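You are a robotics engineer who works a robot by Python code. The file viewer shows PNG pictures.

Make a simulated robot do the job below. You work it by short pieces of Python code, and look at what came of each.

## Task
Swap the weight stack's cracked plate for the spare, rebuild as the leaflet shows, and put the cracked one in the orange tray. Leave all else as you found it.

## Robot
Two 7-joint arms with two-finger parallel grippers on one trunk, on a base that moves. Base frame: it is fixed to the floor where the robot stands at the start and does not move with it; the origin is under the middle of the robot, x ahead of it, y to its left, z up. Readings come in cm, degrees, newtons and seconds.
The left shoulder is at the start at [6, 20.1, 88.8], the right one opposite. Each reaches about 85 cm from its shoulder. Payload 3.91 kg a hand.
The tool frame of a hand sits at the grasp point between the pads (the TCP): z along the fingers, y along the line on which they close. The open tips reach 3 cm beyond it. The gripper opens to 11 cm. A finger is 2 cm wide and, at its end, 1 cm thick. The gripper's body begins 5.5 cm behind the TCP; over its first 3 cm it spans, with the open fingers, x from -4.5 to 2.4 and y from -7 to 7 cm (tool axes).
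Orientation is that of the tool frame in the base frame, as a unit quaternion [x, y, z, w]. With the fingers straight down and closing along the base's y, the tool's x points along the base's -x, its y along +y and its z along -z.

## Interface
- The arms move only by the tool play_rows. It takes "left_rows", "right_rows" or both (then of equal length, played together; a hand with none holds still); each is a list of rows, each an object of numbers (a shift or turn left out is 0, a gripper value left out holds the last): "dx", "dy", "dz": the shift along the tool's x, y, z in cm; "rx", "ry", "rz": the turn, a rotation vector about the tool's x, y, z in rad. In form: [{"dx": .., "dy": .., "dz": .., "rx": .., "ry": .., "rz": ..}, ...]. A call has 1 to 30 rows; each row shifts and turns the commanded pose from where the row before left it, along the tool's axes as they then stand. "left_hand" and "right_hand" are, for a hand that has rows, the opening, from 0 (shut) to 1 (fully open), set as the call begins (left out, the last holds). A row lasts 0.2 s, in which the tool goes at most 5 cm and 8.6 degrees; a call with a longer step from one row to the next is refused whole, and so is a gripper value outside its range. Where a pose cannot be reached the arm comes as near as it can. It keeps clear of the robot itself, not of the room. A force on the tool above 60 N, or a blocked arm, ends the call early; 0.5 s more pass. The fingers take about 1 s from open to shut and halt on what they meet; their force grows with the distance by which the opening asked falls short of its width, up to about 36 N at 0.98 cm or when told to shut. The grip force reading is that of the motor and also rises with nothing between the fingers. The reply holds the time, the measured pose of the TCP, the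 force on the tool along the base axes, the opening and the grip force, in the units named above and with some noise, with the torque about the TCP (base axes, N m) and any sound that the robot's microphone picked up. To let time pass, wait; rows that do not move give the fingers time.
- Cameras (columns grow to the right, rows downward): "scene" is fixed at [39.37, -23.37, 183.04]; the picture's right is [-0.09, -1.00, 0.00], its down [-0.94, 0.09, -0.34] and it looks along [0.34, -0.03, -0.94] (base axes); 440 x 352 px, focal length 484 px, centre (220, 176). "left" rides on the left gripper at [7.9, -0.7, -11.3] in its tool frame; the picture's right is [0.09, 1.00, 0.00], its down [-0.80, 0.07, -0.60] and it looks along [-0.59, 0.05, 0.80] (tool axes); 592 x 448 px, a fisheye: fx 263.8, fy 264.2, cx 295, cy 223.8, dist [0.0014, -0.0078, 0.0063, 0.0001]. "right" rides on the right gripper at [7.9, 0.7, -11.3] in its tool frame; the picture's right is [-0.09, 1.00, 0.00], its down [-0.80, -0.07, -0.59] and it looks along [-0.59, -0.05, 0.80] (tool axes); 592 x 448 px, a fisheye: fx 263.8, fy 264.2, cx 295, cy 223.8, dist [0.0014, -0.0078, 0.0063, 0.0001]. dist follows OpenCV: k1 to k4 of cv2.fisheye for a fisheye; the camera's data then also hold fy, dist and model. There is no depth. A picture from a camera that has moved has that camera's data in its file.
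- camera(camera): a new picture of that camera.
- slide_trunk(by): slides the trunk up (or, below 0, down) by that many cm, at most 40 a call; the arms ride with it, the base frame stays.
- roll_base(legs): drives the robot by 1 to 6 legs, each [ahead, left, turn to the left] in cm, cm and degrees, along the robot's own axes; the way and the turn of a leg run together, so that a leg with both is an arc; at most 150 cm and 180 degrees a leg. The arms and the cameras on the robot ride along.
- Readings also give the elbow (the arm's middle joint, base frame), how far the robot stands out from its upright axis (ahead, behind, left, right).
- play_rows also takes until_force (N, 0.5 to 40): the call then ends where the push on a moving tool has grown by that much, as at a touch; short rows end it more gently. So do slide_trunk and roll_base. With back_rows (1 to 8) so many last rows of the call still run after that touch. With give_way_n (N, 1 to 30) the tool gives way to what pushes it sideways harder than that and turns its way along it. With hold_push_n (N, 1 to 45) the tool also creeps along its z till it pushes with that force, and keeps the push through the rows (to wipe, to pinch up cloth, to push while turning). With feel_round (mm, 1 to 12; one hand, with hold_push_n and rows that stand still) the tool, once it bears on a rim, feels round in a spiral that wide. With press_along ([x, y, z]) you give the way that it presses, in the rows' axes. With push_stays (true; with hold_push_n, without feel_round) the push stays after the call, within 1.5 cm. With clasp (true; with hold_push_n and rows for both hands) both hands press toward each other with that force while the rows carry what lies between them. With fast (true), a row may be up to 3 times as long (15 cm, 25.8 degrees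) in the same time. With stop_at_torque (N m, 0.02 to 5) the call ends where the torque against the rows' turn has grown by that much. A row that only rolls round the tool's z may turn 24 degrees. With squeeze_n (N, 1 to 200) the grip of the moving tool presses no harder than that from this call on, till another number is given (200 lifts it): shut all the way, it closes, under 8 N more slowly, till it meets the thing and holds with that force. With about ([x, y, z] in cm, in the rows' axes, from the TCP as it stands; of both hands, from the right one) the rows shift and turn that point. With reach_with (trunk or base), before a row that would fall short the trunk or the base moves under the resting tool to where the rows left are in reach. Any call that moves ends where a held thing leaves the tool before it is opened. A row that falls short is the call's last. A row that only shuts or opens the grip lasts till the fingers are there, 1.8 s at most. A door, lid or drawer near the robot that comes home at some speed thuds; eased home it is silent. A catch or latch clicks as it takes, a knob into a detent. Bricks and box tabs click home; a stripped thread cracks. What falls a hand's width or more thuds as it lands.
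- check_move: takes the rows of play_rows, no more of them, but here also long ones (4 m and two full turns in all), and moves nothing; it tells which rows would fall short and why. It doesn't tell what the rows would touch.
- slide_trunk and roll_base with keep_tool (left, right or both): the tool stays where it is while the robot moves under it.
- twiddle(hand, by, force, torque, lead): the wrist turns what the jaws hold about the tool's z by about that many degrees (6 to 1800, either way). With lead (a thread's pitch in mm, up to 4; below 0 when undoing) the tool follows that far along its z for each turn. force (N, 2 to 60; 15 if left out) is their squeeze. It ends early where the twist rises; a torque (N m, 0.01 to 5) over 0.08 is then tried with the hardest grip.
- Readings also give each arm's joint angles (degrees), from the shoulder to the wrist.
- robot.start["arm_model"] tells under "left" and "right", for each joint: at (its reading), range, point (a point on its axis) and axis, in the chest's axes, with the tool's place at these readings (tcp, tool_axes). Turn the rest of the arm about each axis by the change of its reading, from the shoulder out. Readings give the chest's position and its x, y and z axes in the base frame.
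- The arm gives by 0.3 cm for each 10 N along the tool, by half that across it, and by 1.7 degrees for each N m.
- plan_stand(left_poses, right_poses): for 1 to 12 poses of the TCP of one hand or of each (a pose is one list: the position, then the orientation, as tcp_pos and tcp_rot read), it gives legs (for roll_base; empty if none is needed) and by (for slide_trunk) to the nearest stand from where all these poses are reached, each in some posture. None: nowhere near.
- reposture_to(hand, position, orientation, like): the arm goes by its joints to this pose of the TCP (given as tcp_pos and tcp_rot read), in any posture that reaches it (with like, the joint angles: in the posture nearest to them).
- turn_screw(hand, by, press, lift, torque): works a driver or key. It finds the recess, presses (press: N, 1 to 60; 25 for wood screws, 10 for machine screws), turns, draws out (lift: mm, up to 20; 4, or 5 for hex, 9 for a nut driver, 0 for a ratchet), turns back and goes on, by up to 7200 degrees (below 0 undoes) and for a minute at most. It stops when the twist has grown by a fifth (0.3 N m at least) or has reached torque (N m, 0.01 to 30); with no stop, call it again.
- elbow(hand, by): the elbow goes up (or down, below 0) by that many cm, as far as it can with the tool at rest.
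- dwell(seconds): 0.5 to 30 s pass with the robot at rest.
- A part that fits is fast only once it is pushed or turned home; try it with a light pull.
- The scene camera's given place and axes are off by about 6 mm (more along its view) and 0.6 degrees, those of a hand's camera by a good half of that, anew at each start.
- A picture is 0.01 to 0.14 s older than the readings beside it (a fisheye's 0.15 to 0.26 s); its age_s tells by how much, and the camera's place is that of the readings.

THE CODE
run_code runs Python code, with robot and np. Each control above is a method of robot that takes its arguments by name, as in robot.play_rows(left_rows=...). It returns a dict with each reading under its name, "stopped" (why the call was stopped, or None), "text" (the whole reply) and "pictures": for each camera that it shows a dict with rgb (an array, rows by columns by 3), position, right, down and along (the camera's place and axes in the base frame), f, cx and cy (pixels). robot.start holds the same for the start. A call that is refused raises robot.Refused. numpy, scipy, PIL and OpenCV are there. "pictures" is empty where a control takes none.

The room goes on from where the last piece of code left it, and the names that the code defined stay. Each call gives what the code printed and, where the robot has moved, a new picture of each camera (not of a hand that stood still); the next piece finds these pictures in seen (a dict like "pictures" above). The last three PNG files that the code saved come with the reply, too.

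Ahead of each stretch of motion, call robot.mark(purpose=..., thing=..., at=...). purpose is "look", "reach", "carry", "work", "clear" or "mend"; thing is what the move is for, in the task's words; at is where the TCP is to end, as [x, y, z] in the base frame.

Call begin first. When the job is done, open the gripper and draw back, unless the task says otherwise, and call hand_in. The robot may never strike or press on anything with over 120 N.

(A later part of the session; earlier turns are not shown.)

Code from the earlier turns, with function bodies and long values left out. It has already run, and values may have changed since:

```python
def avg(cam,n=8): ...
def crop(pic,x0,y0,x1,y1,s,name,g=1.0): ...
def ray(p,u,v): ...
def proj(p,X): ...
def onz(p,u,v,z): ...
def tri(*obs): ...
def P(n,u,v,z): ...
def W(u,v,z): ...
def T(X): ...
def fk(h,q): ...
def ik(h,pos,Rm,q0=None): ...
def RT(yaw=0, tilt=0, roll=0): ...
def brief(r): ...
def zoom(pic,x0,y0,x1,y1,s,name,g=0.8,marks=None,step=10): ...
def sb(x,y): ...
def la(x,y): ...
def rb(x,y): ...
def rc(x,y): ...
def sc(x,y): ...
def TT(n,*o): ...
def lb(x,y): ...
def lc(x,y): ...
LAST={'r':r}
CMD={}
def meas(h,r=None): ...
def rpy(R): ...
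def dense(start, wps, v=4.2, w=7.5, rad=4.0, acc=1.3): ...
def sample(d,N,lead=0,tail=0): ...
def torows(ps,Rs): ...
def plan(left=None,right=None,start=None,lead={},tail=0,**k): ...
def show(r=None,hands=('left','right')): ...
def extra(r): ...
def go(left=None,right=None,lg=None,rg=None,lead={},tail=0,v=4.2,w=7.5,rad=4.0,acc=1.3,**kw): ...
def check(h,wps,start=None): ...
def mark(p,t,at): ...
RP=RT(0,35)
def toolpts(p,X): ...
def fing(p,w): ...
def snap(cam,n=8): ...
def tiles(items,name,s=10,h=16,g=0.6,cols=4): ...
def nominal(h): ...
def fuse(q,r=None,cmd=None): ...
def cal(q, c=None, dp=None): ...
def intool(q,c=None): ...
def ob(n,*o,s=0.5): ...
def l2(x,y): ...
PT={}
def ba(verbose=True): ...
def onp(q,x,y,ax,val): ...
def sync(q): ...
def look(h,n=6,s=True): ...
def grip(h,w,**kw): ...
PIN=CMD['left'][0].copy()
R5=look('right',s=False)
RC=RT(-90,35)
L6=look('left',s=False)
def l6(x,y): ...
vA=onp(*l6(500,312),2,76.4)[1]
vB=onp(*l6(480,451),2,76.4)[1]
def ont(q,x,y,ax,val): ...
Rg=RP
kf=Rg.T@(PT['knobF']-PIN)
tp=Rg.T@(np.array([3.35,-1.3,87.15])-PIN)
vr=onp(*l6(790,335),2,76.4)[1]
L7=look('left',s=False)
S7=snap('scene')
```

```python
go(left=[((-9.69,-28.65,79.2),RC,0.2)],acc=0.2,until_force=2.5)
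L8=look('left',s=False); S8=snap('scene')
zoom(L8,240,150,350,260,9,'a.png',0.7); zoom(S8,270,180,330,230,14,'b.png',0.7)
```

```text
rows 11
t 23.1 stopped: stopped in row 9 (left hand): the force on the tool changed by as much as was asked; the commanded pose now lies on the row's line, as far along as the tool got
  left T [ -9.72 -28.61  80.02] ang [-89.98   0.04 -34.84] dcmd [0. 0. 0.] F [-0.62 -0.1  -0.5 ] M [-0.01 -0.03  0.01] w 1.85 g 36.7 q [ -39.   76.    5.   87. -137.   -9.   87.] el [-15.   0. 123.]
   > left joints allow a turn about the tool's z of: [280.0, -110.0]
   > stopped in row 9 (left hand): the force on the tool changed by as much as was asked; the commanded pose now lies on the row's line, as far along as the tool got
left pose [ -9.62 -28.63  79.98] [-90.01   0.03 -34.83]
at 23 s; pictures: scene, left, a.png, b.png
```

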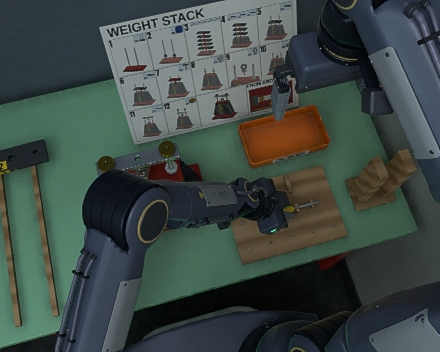

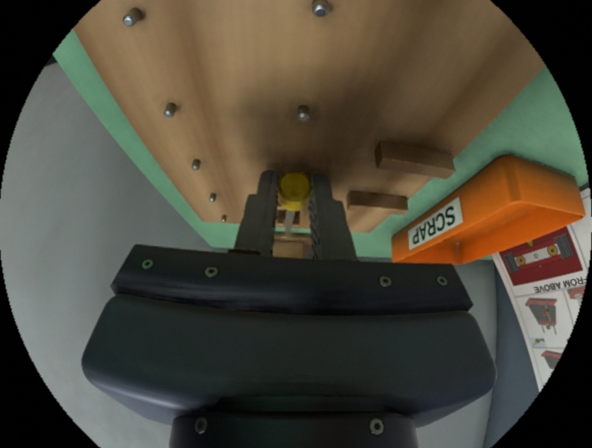

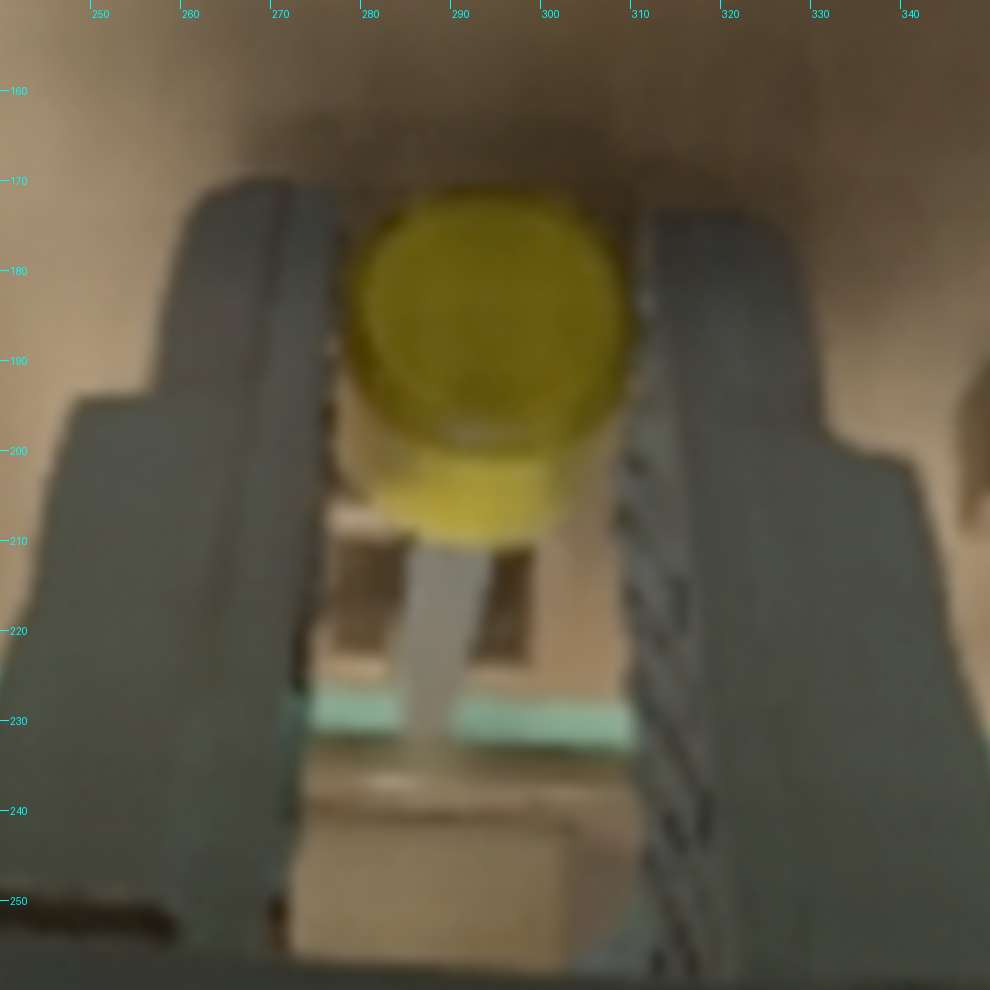

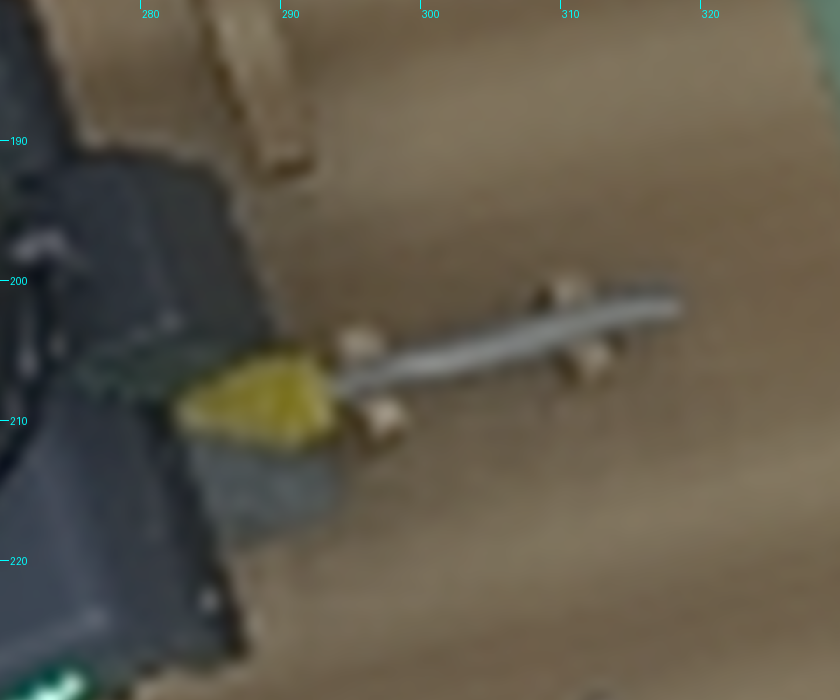

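```python
def q8(x,y): return (L8,240+x/9,150+y/9)
print('B top R corner',tri((cal(L6),*l6(537,536)[1:]),(cal(L8),*q8(531,668)[1:])))
print('rest B FB corner',tri((cal(L6),*l6(786,394)[1:]),(cal(L8),346.5,206.5)))
p,R=cal(L8)['tp']; print('pin axis',p+R@kf,p+R@tp)
for v_ in (-35.4,-35.7,-36):
    print(onp(*q8(531,668),1,v_),onp(*q8(335,655),1,v_),onp(*l6(500,535),1,v_), onp(*l6(480,451),1,v_))
zoom(L8,150,0,470,230,4,'a.png',0.7,proj(cal(L8),[PT[k] for k in ('peg3','peg5','peg7','peg2','peg6','peg1','brdBR')]))
```

```text
B top R corner (array([ -8.84, -35.39,  78.18]), array([0.01, 0.01]))
rest B FB corner (array([ -6.04, -31.33,  78.1 ]), array([0.06, 0.06]))
pin axis [ -9.65 -28.96  78.13] [ -9.62 -37.3   78.08]
[ -8.83 -35.4   78.18] [-10.52 -35.4   78.18] [ -9.4  -35.4   78.21] [ -9.79 -35.4   76.74]
[ -8.81 -35.7   78.08] [-10.52 -35.7   78.09] [ -9.39 -35.7   78.04] [ -9.78 -35.7   76.55]
[ -8.78 -36.    77.98] [-10.53 -36.    77.99] [ -9.38 -36.    77.86] [ -9.78 -36.    76.35]
at 23 s; pictures: a.png
```

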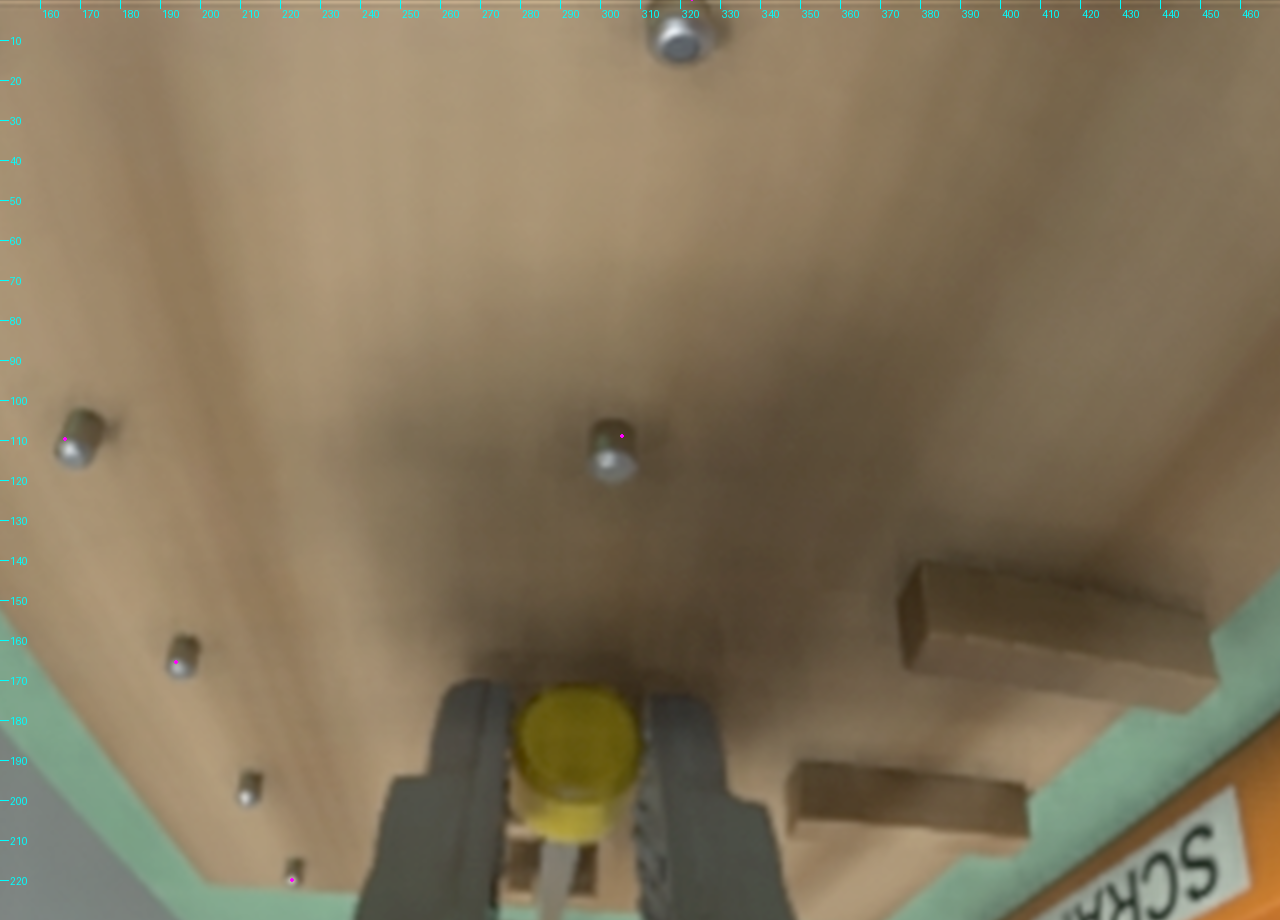

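```python
CRADLE=np.array([-9.69,-28.63,80.0]); CMD['left']=(CRADLE.copy(),RC)
mark('clear','selector pin',CRADLE)
grip('left',3.8)
L9=look('left',s=False); S9=snap('scene')
zoom(L9,240,150,350,260,9,'a.png',0.7); zoom(S9,270,180,330,230,14,'b.png',0.7)
RN=RT(-90)
check('left',[(CRADLE+[0,3,6],RC),((-13,-8,95),RT(-90,35)),((-13,14,105),RT(-90,35)),((-3,27,110),RT(-90,38))])
check('right',[((0.5,-6.75,114),RT(0))])
```

```text
t 23.8 stopped: None
  left T [ -9.72 -28.66  80.04] ang [-90.    -0.03 -34.76] dcmd [-0.03 -0.03  0.04] F [-1.05  0.38 -0.7 ] M [0.04 0.   0.02] w 3.74 g 0.0 q [ -39.   76.    5.   87. -136.   -9.   87.] el [-15.   1. 122.]
   > left joints allow a turn about the tool's z of: [280.0, -110.0]
left pose [ -9.68 -28.63  80.02] [-90.04  -0.03 -34.78]
every row is in reach
every row is in reach
at 24 s; pictures: scene, left, a.png, b.png
```

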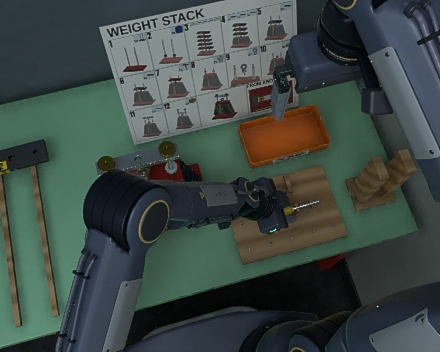

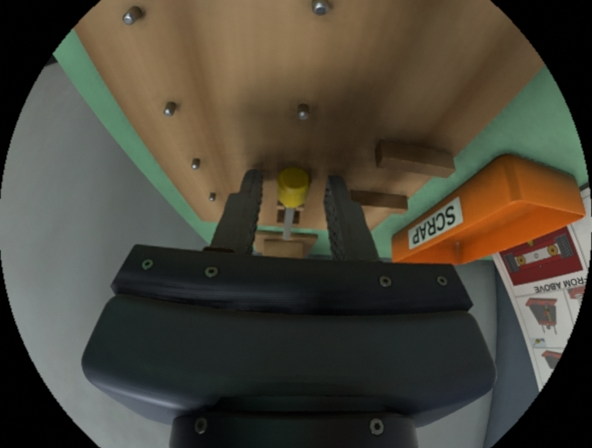

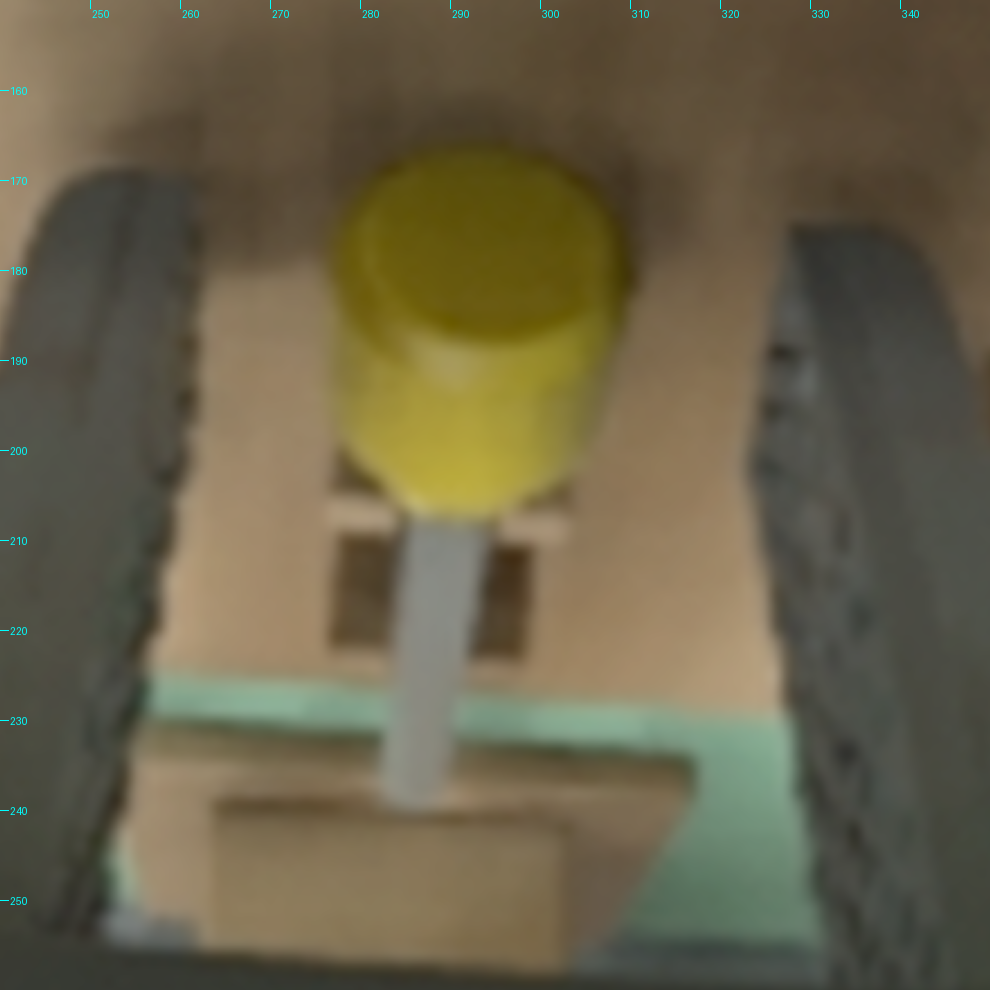

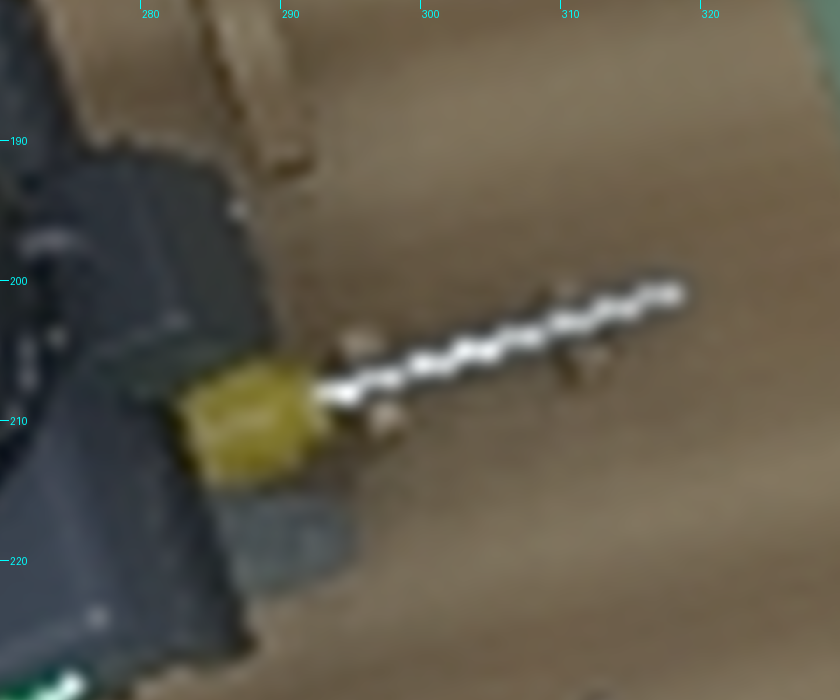

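```python
CMD['right']=(np.array([-9.19,-27.44,131.43]),RT(0))
mark('reach','right thumb nut',(0.5,-6.75,107))
go(left=[(CRADLE+[0,3.5,6],RC,2.5),((-13,-8,96),RC),((-12,14,106),RC),((-3,25,111),RC)],right=[((0.5,-6.75,112),RT(0))],lead={'right':12},rg=5.0,rad=7)
R10=look('right',s=False); L10=look('left',s=False)
zoom(R10,240,100,470,230,5.5,'a.png',0.7,proj(cal(R10),[PT[k] for k in ('nutR','nutL','barhole')])); zoom(L10,210,130,380,270,6,'b.png',0.7)
```

```text
rows 23
t 29.5 stopped: None
  left T [ -3.14  24.76 111.09] ang [-89.98   0.04 -34.84] dcmd [-0.14 -0.24  0.09] F [ 0.47 -0.79 -0.6 ] M [-0.01  0.02 -0.03] w 3.74 g 0.1 q [  -2.   15.  -24.   89. -160.  -83.   65.] el [-32.  28. 139.]
  right T [  0.26  -6.76 112.24] ang [-0.08 -0.22  0.13] dcmd [-0.24 -0.01  0.24] F [-0.71  0.02 -0.5 ] M [-0.01 -0.02  0.01] w 5.05 g 0.1 q [-18.  33.  19.  79. -26.  83.  42.] el [-23. -27. 136.]
   > left joints allow a turn about the tool's z of: [240.0, -110.0]
   > right joints allow a turn about the tool's z of: [140.0, -230.0]
right pose [  0.27  -6.72 112.19] [-0.04 -0.18  0.15]
left pose [ -3.08  24.83 111.11] [-90.03   0.06 -34.9 ]
at 29 s; pictures: scene, right, left, a.png, b.png
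```

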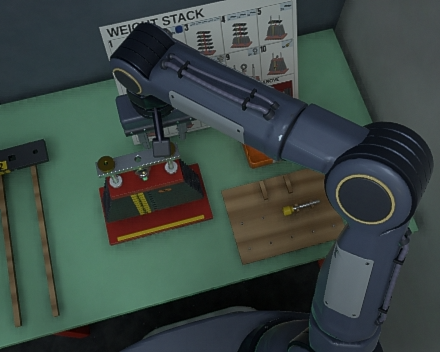

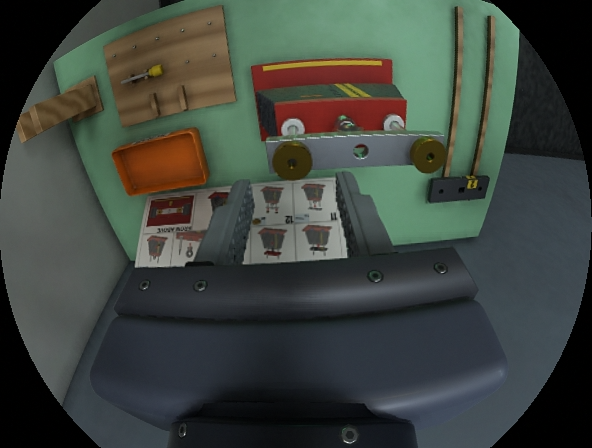

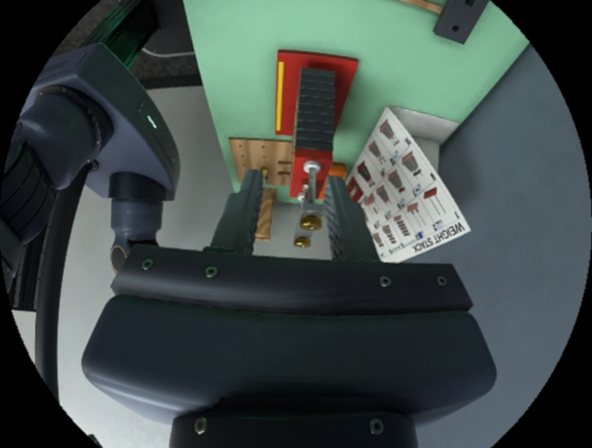

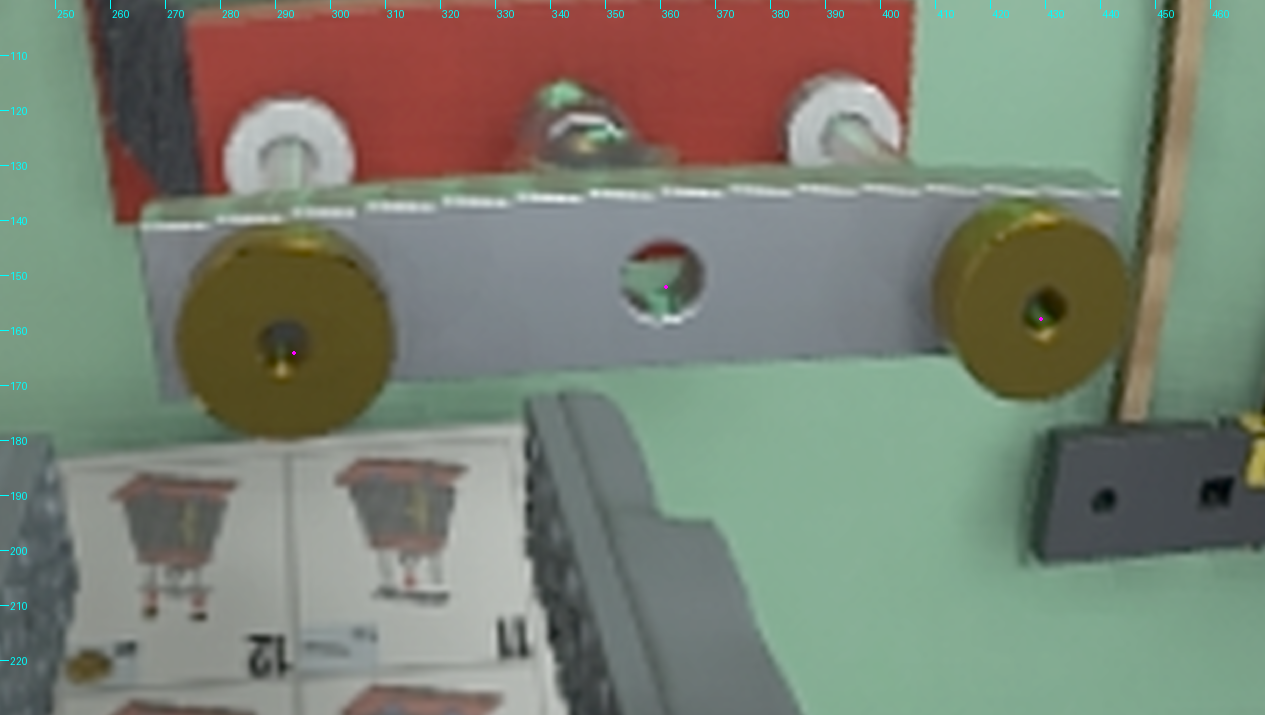

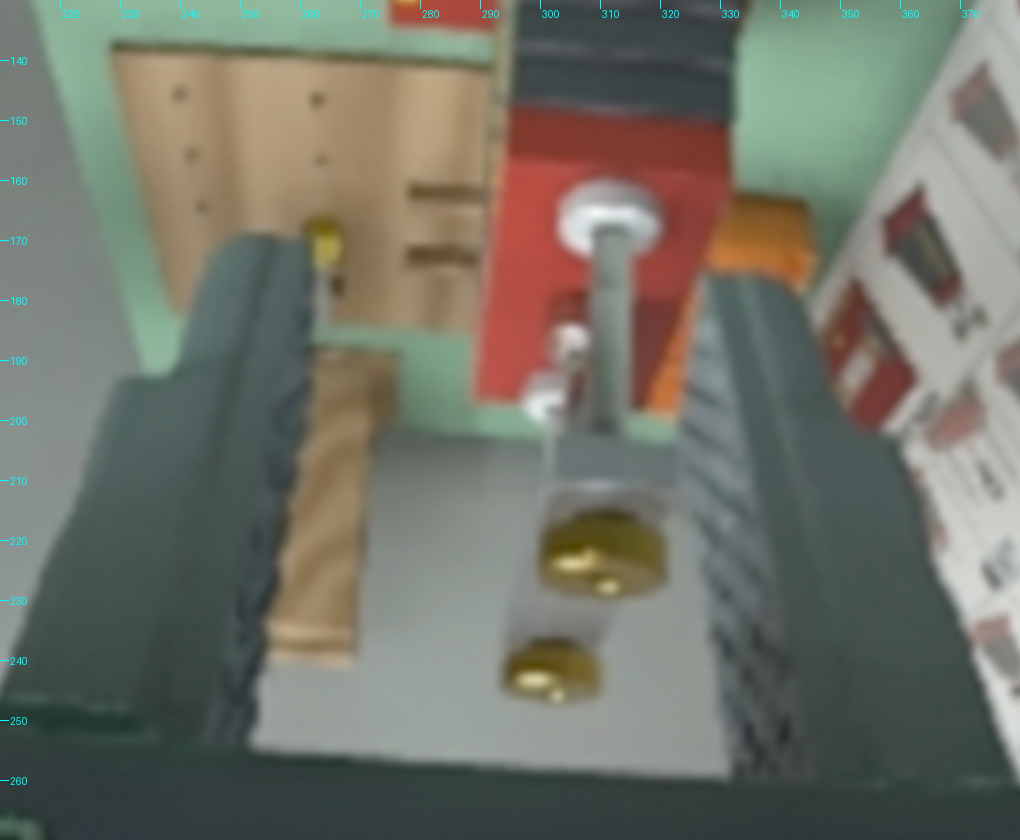

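```python
ob('nutR',(R10,291.7,162.3),s=0.4); ob('nutL',(R10,430.0,156.3),s=0.4); ob('barhole',(R10,360.4,151.2),s=0.4)
ob('nutL',(L10,310.5,225.6),s=0.8); ob('nutR',(L10,302.2,244.0),s=0.8)
ob('peg6',(L10,262.9,146.4),s=0.8); ob('peg1',(L10,240,145.6),s=0.8); ob('peg2',(L10,241.8,155.8),s=0.8); ob('peg7',(L10,263.5,156.6),s=0.8)
ob('spareH',(R10,440.6,190.6),s=0.5)
ob('headFL',(L10,294.8,155.3),s=0.8);ob('headFR',(L10,289,196.5),s=0.8)
ba(['nutR','nutL','barhole','peg1','peg2','peg6','peg7','spareH','headFL','headFR','knobF'])
def circ(c,r,n=36): a=np.linspace(0,2*np.pi,n,endpoint=False); return np.array(c)+r*np.c_[np.cos(a),np.sin(a),0*a]
m=np.r_[circ(PT['nutR'],1.35),circ(PT['nutL'],1.35),circ(PT['nutR']-[0,0,.8],1.35),circ(PT['nutL']-[0,0,.8],1.35)]
zoom(R10,255,120,460,190,6,'a.png',0.6,proj(cal(R10),m)); zoom(L10,280,190,340,255,14,'b.png',0.6,proj(cal(L10),m))
for y in (202,210.5): print(onp(L10,311,y,1,6.2))
tiles([(R10,252,66),(R10,391,60),(R10,264,68),(R10,381,64),(L10,278,50),(L10,282,62),(L10,358,60)],'c.png',marks=None) if False else None
```

```text
left [[1.0, 0.4], [0.9, -0.7], [-0.5, -0.8], [-0.4, 0.8], [-0.2, 0.0], [0.1, -0.1], [0.1, 0.1], [-0.1, -0.0]]
right [[-0.3, -0.3], [-0.1, 0.6], [0.4, 0.1], [-0.2, -0.2], [-0.1, 0.0], [0.0, -0.0], [0.1, 0.0], [-0.1, -0.0]]
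nutR [  0.41  -6.8  104.8 ] [0.4 0.4 0.3 0.3 0.7]
nutL [  0.36   4.21 104.95] [0.3 0.4 0.3 0.3 0.4]
barhole [  0.41  -1.28 103.37] [0.1 0.3 0.1 0.1]
headFL [-2.41  5.89 95.19] [0.2 0.5 0.1 0.3]
headFR [-2.46 -8.42 95.18] [0.5 0.4 0.5 0.5]
peg6 [ -9.61 -19.13  77.01] [0.5 0.2 0.2 0.4 0.6]
peg7 [ -9.6  -24.1   76.93] [0.5 0.2 0.2 0.3 0.4]
peg1 [-15.63 -19.17  76.92] [0.1 0.2 0.2 0. ]
peg2 [-15.64 -24.15  76.97] [0.2 0.1 0.2 0.2]
spareH [19.59 23.24 78.29] [0.6 0.4 0.2 0.2 0.1]
knobF [-5.03 -1.32 87.18] [0.2 0.5 0.4]
{'left': array([-0.15,  0.08,  0.3 , -0.12, -0.42,  0.04]), 'right': array([-0.16,  0.05,  0.38, -0.11, -0.02, -0.01]), 'scene': array([-0.58, -0.36,  0.67, -0.44, -0.14, -0.32])} [ 0.95  2.39  4.44 -6.29  2.42  2.42 -6.31]
[[-0.0, -0.0, 0.0, -0.0, -0.0, -0.0], [-0.01, -0.04, 0.0, -0.01, -0.02, 0.02], [-0.01, 0.04, -0.01, 0.04, 0.01, 0.01], [0.08, 0.04, -0.01, -0.01, -0.0, -0.01], [0.03, -0.01, 0.04, -0.04, -0.01, 0.03], [-0.08, -0.02, -0.02, 0.0, 0.02, -0.04]]
[  0.06   6.2  102.34]
[  0.09   6.2  103.52]
at 29 s; pictures: a.png, b.png
```

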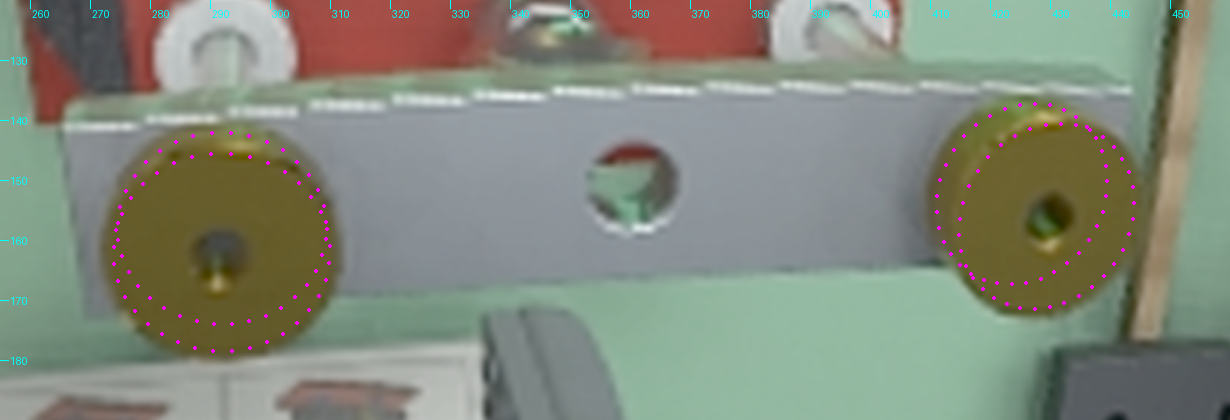

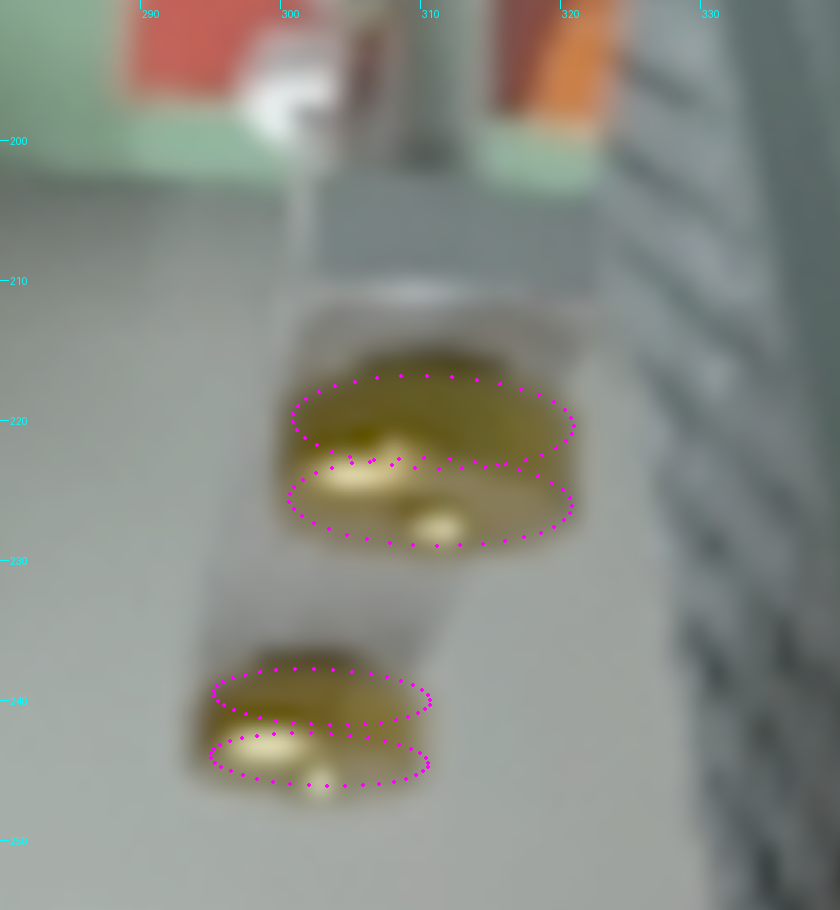

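```python
go(right=[((0.5,-6.8,106.8),RT(0),2.0)],acc=0.8,rg=4.4)
R11=look('right',s=False); L11=look('left',s=False)
c=np.array([0,0,R11['pose'][0][2]-104.85])
zoom(R11,240,150,350,250,9,'a.png',0.6,proj(intool(R11),np.r_[circ(c,1.5),[c]])); zoom(L11,270,210,340,270,12,'b.png',0.6)
```

```text
rows 6
t 31.1 stopped: None
  right T [  0.46  -6.79 106.71] ang [0.04 0.   0.  ] dcmd [-0.04  0.01 -0.09] F [-0.43 -0.74 -0.2 ] M [-0.03 -0.    0.  ] w 4.38 g 0.0 q [-17.  35.  18.  85. -28.  74.  43.] el [-22. -27. 136.]
   > right joints allow a turn about the tool's z of: [190.0, -240.0]
right pose [  0.44  -6.74 106.8 ] [0.08 0.01 0.01]
left pose [ -3.06  24.84 111.1 ] [-90.03   0.05 -34.9 ]
at 31 s; pictures: scene, right, a.png, b.png
```

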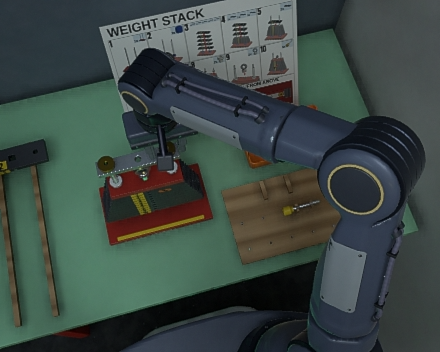

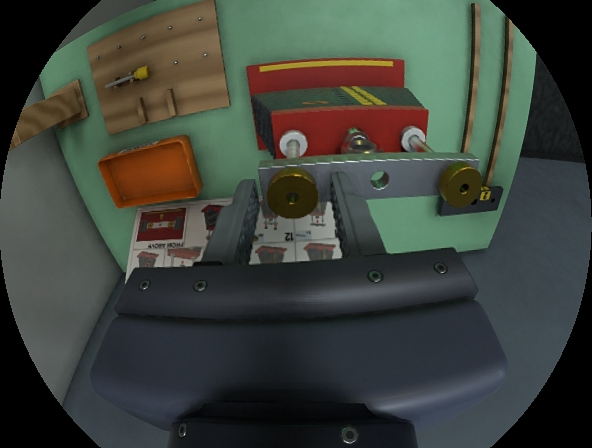

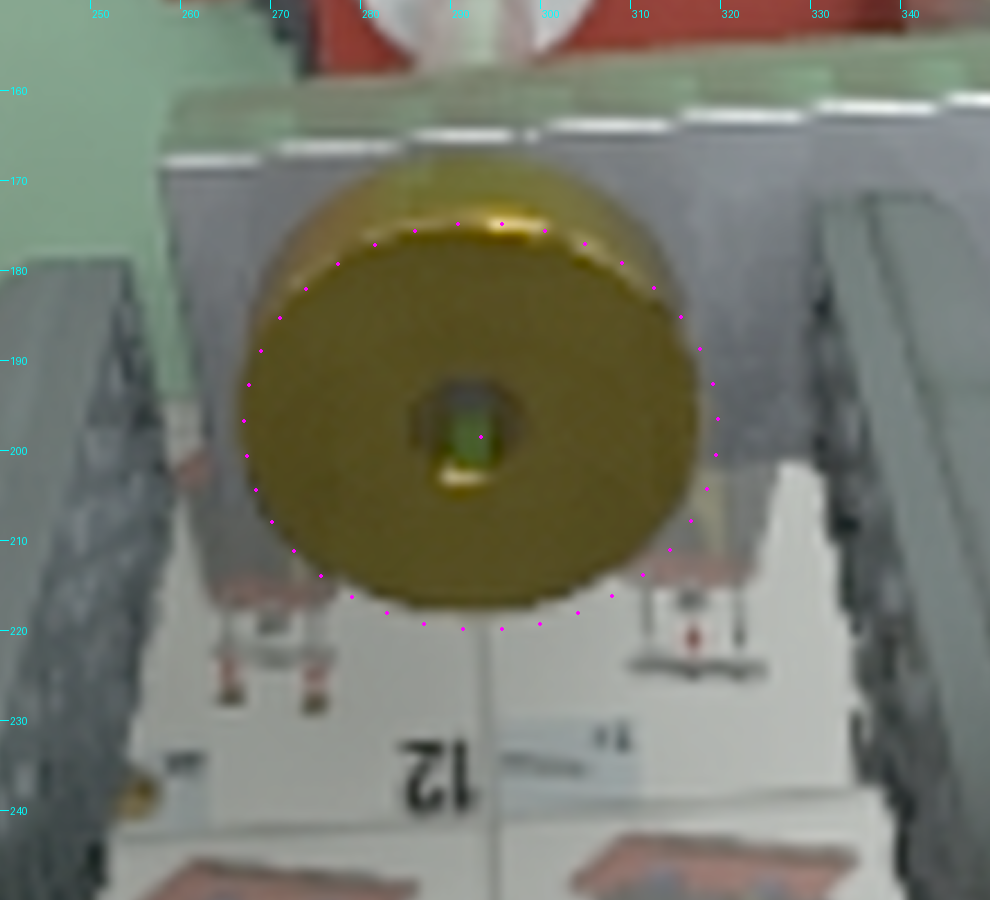

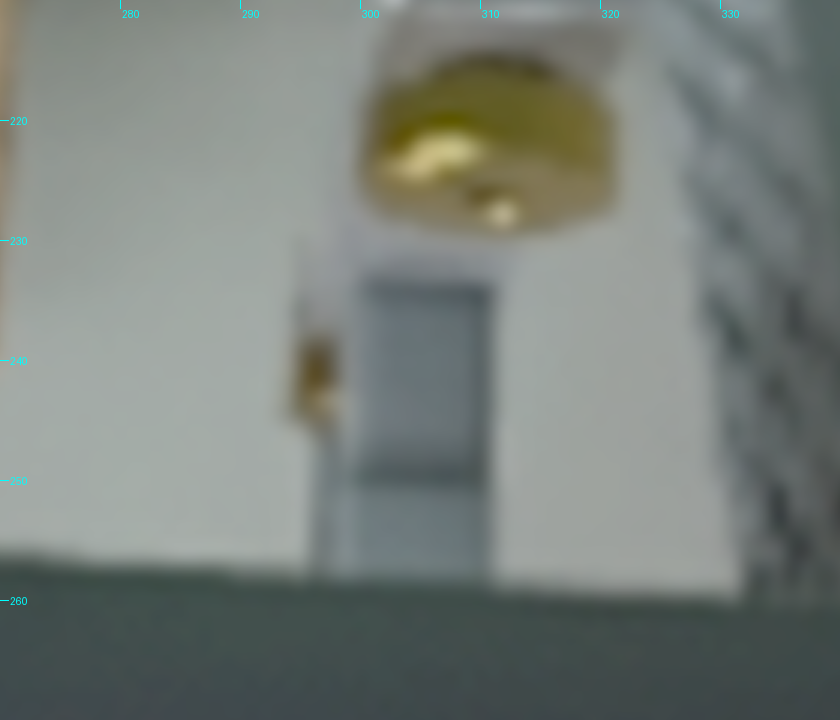

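```python
mark('work','right thumb nut',(0.45,-6.8,107.5))
r=robot.twiddle(hand='right',by=-360,force=20,torque=0.6,lead=-1.5); LAST['r']=r; show(r,['right']); extra(r)
R12=look('right',s=False); L12=look('left',s=False)
c=np.array([0,0,R12['pose'][0][2]-104.8])
zoom(R12,240,150,350,250,9,'a.png',0.6,proj(intool(R12),np.r_[circ(c,1.45),[c]])); zoom(L12,270,210,340,270,12,'b.png',0.6)
```

```text
t 54.2 stopped: None
  right T [  0.42  -6.67 107.05] ang [-179.84    0.      0.  ] dcmd [-0.08  0.13  0.25] F [-0.11  0.53 -0.1 ] M [ 0.01 -0.01  0.  ] w 4.53 g 0.1 q [  -1.   41.   44.   85.  -43.   82. -127.] el [-18. -31. 132.]
   > fingers rolled: -360.0
   > strokes: 3
right pose [  0.39  -6.66 107.08] [-179.86   -0.03    0.01]
left pose [ -3.06  24.83 111.1 ] [-90.03   0.05 -34.9 ]
at 54 s; pictures: scene, right, a.png, b.png
```

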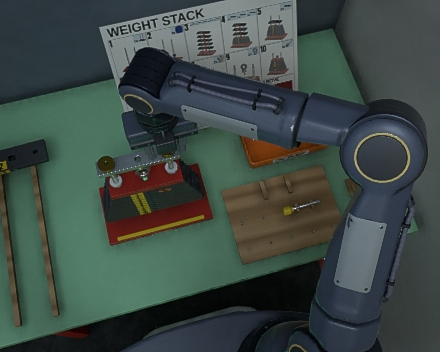

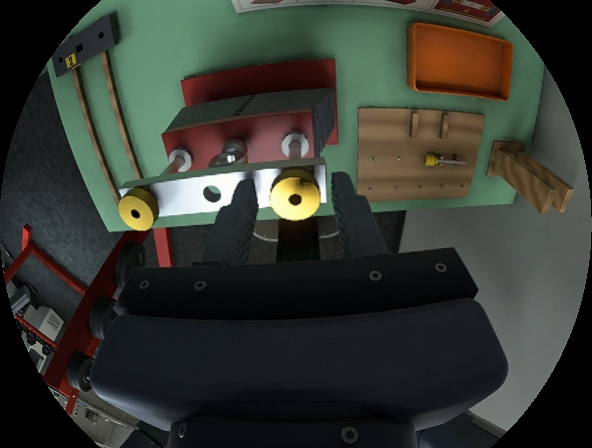

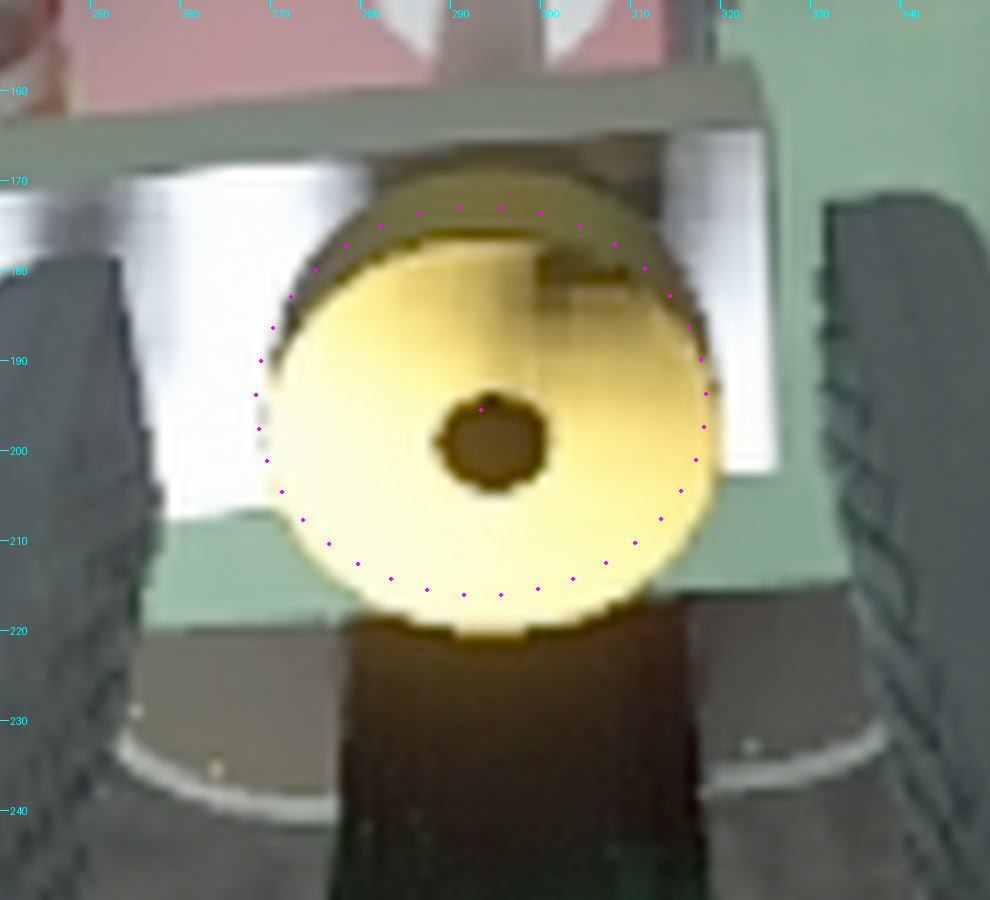

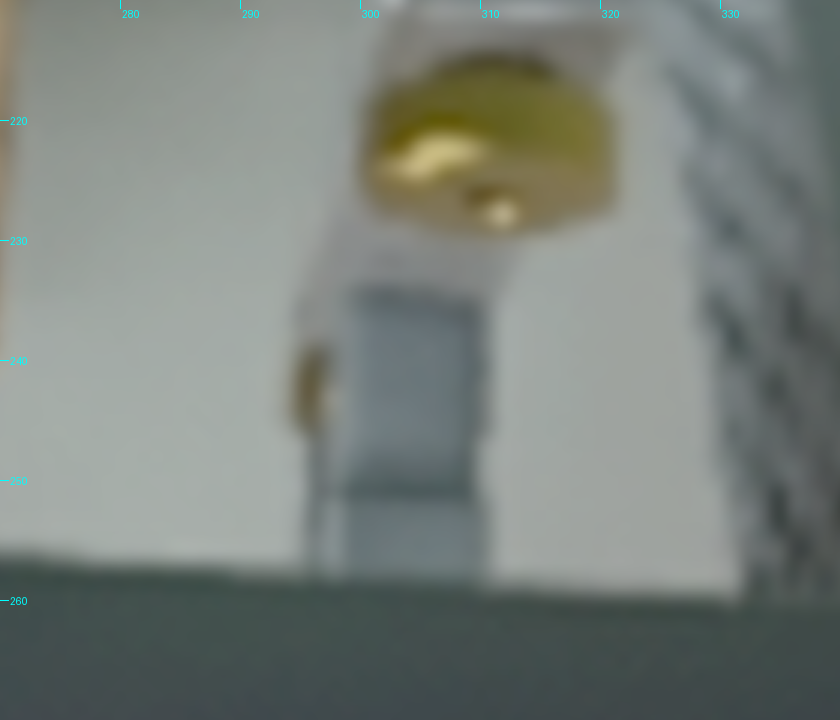

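```python
def pj(q,n): return proj(cal(q),PT[n])
tiles([(q,*pj(q,n),[pj(q,n)]) for q in (R11,R12) for n in ('barhole','nutL','peg6','peg7','peg1','spareH')],'a.png',s=9,h=16)
```

```text
at 54 s; pictures: a.png
```

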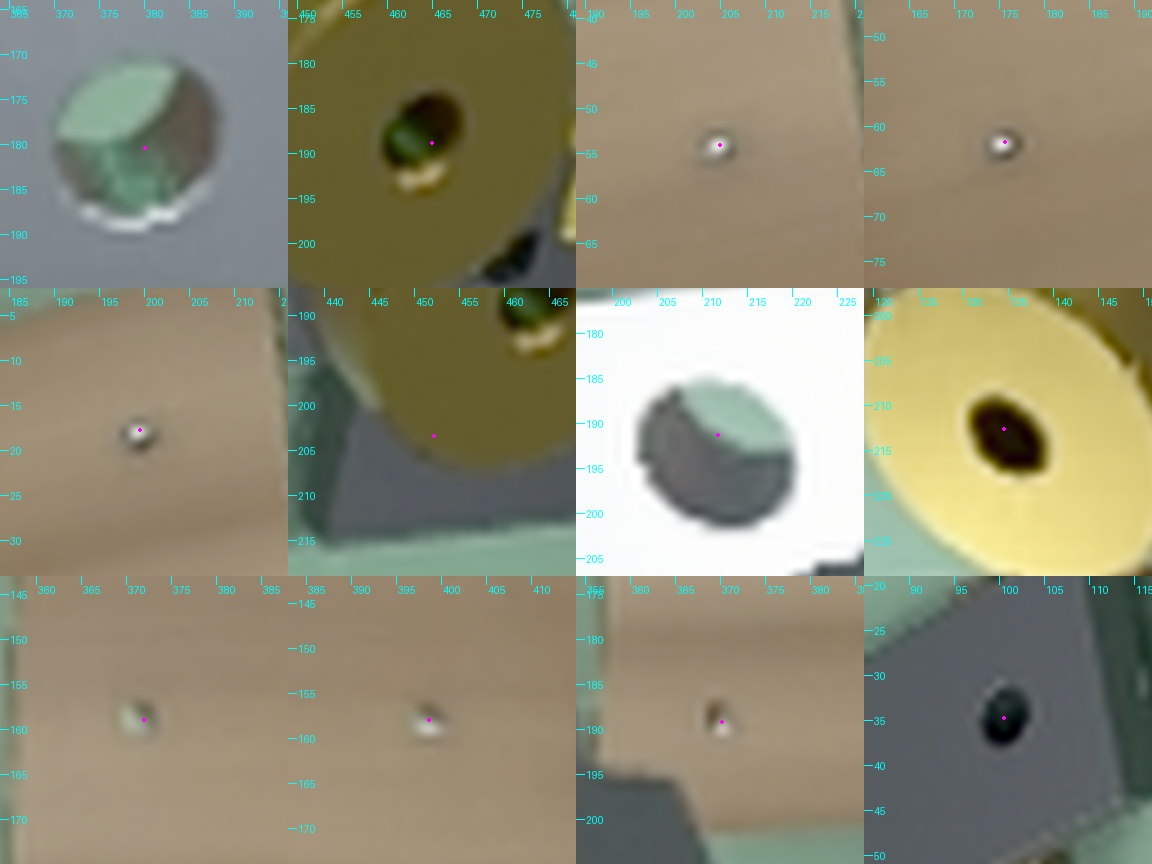

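```python
for n,x,y in [('barhole',379.0,179.6),('nutL',464.0,188.0),('peg6',204.8,54.2),('peg7',175.5,61.9),('peg1',199.3,18.1),('nutR',292.2,196.9)]: ob(n,(R11,x,y),s=0.4)
for n,x,y in [('barhole',211.5,193.3),('nutL',135.0,213.5),('peg6',371.4,158.9),('peg7',398.7,158.3),('peg1',369.9,188.9),('spareH',100.6,34.5)]: ob(n,(R12,x,y),s=0.4)
ba(['nutR','nutL','barhole','peg1','peg2','peg6','peg7','spareH'])
for q in (R11,R12): print(cal(q)['tp'][0])
print('nut now',onp(R12,294.7,199.3,0,PT['nutR'][0]))
```

```text
left [[1.1, 0.5], [1.0, -0.7], [-0.5, -0.7], [-0.5, 0.9], [-0.2, 0.0], [0.1, -0.1], [0.1, 0.1], [-0.1, -0.0]]
right [[-0.3, -0.2], [-0.1, 0.6], [0.2, 0.2], [-0.4, -0.2], [-0.1, 0.0], [0.0, -0.0], [0.1, 0.0], [-0.1, -0.0]]
nutR [  0.39  -6.78 104.8 ] [0.3 0.3 0.3 0.4 0.6 0.2]
nutL [  0.33   4.19 104.96] [0.2 0.4 0.3 0.3 0.5 0.  0.2]
barhole [  0.35  -1.3  103.45] [0.2 0.3 0.1 0.2 0.3 0.2]
peg6 [ -9.61 -19.12  76.99] [0.6 0.3 0.2 0.4 0.5 0.1 0.3]
peg7 [ -9.61 -24.11  76.94] [0.5 0.3 0.1 0.4 0.4 0.1 0.2]
peg1 [-15.62 -19.19  76.84] [0.3 0.  0.2 0.2 0.1 0.1]
peg2 [-15.65 -24.16  76.97] [0.3 0.1 0.3 0.2]
spareH [19.65 23.27 78.21] [0.7 0.5 0.1 0.2 0.2 0.1]
{'left': array([-0.14,  0.07,  0.28, -0.12, -0.43,  0.03]), 'right': array([-0.14,  0.06,  0.37, -0.11, -0.04, -0.  ]), 'scene': array([-0.64, -0.37,  0.65, -0.44, -0.17, -0.32])} [ 0.96  2.35  4.49 -6.25  2.38  2.45 -6.27]
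[[0.0, -0.0, -0.0, -0.0, 0.0, 0.0], [-0.03, -0.05, -0.01, -0.01, -0.03, 0.03], [-0.03, 0.04, -0.02, 0.03, 0.02, 0.01], [0.07, 0.04, -0.05, -0.02, -0.01, -0.01], [0.02, -0.01, 0.04, -0.04, -0.01, 0.03], [0.01, 0.03, 0.05, 0.02, 0.01, -0.01], [0.03, -0.03, 0.0, -0.0, 0.01, 0.01], [-0.07, -0.01, -0.02, -0.0, 0.03, -0.03]]
[  0.44  -6.71 106.85]
[  0.42  -6.69 107.09]
nut now [  0.39  -6.76 105.18]
at 54 s; pictures: none, as the robot has not moved
```

```python
r=robot.twiddle(hand='right',by=-1800,force=20,lead=-2.5); LAST['r']=r; show(r,['right']); extra(r)
R13=look('right',s=False); L13=look('left',s=False)
zoom(R13,240,130,350,250,8,'a.png',0.6); zoom(L13,270,210,340,270,12,'b.png',0.6)
```

```text
t 126.6 stopped: None
  right T [  0.28  -6.65 107.58] ang [-149.61   -0.46   -0.67] dcmd [-0.22  0.15  0.78] F [-0.23 -0.16  0.  ] M [ 0.01 -0.    0.02] w 4.53 g 0.1 q [  -4.   39.   38.   84.  -39.   82. -159.] el [-19. -31. 133.]
   > fingers rolled: -930.0
   > strokes: 6
right pose [  0.31  -6.67 107.62] [-149.59   -0.39   -0.65]
left pose [ -3.06  24.83 111.09] [-90.03   0.05 -34.9 ]
at 127 s; pictures: scene, right, a.png, b.png
```

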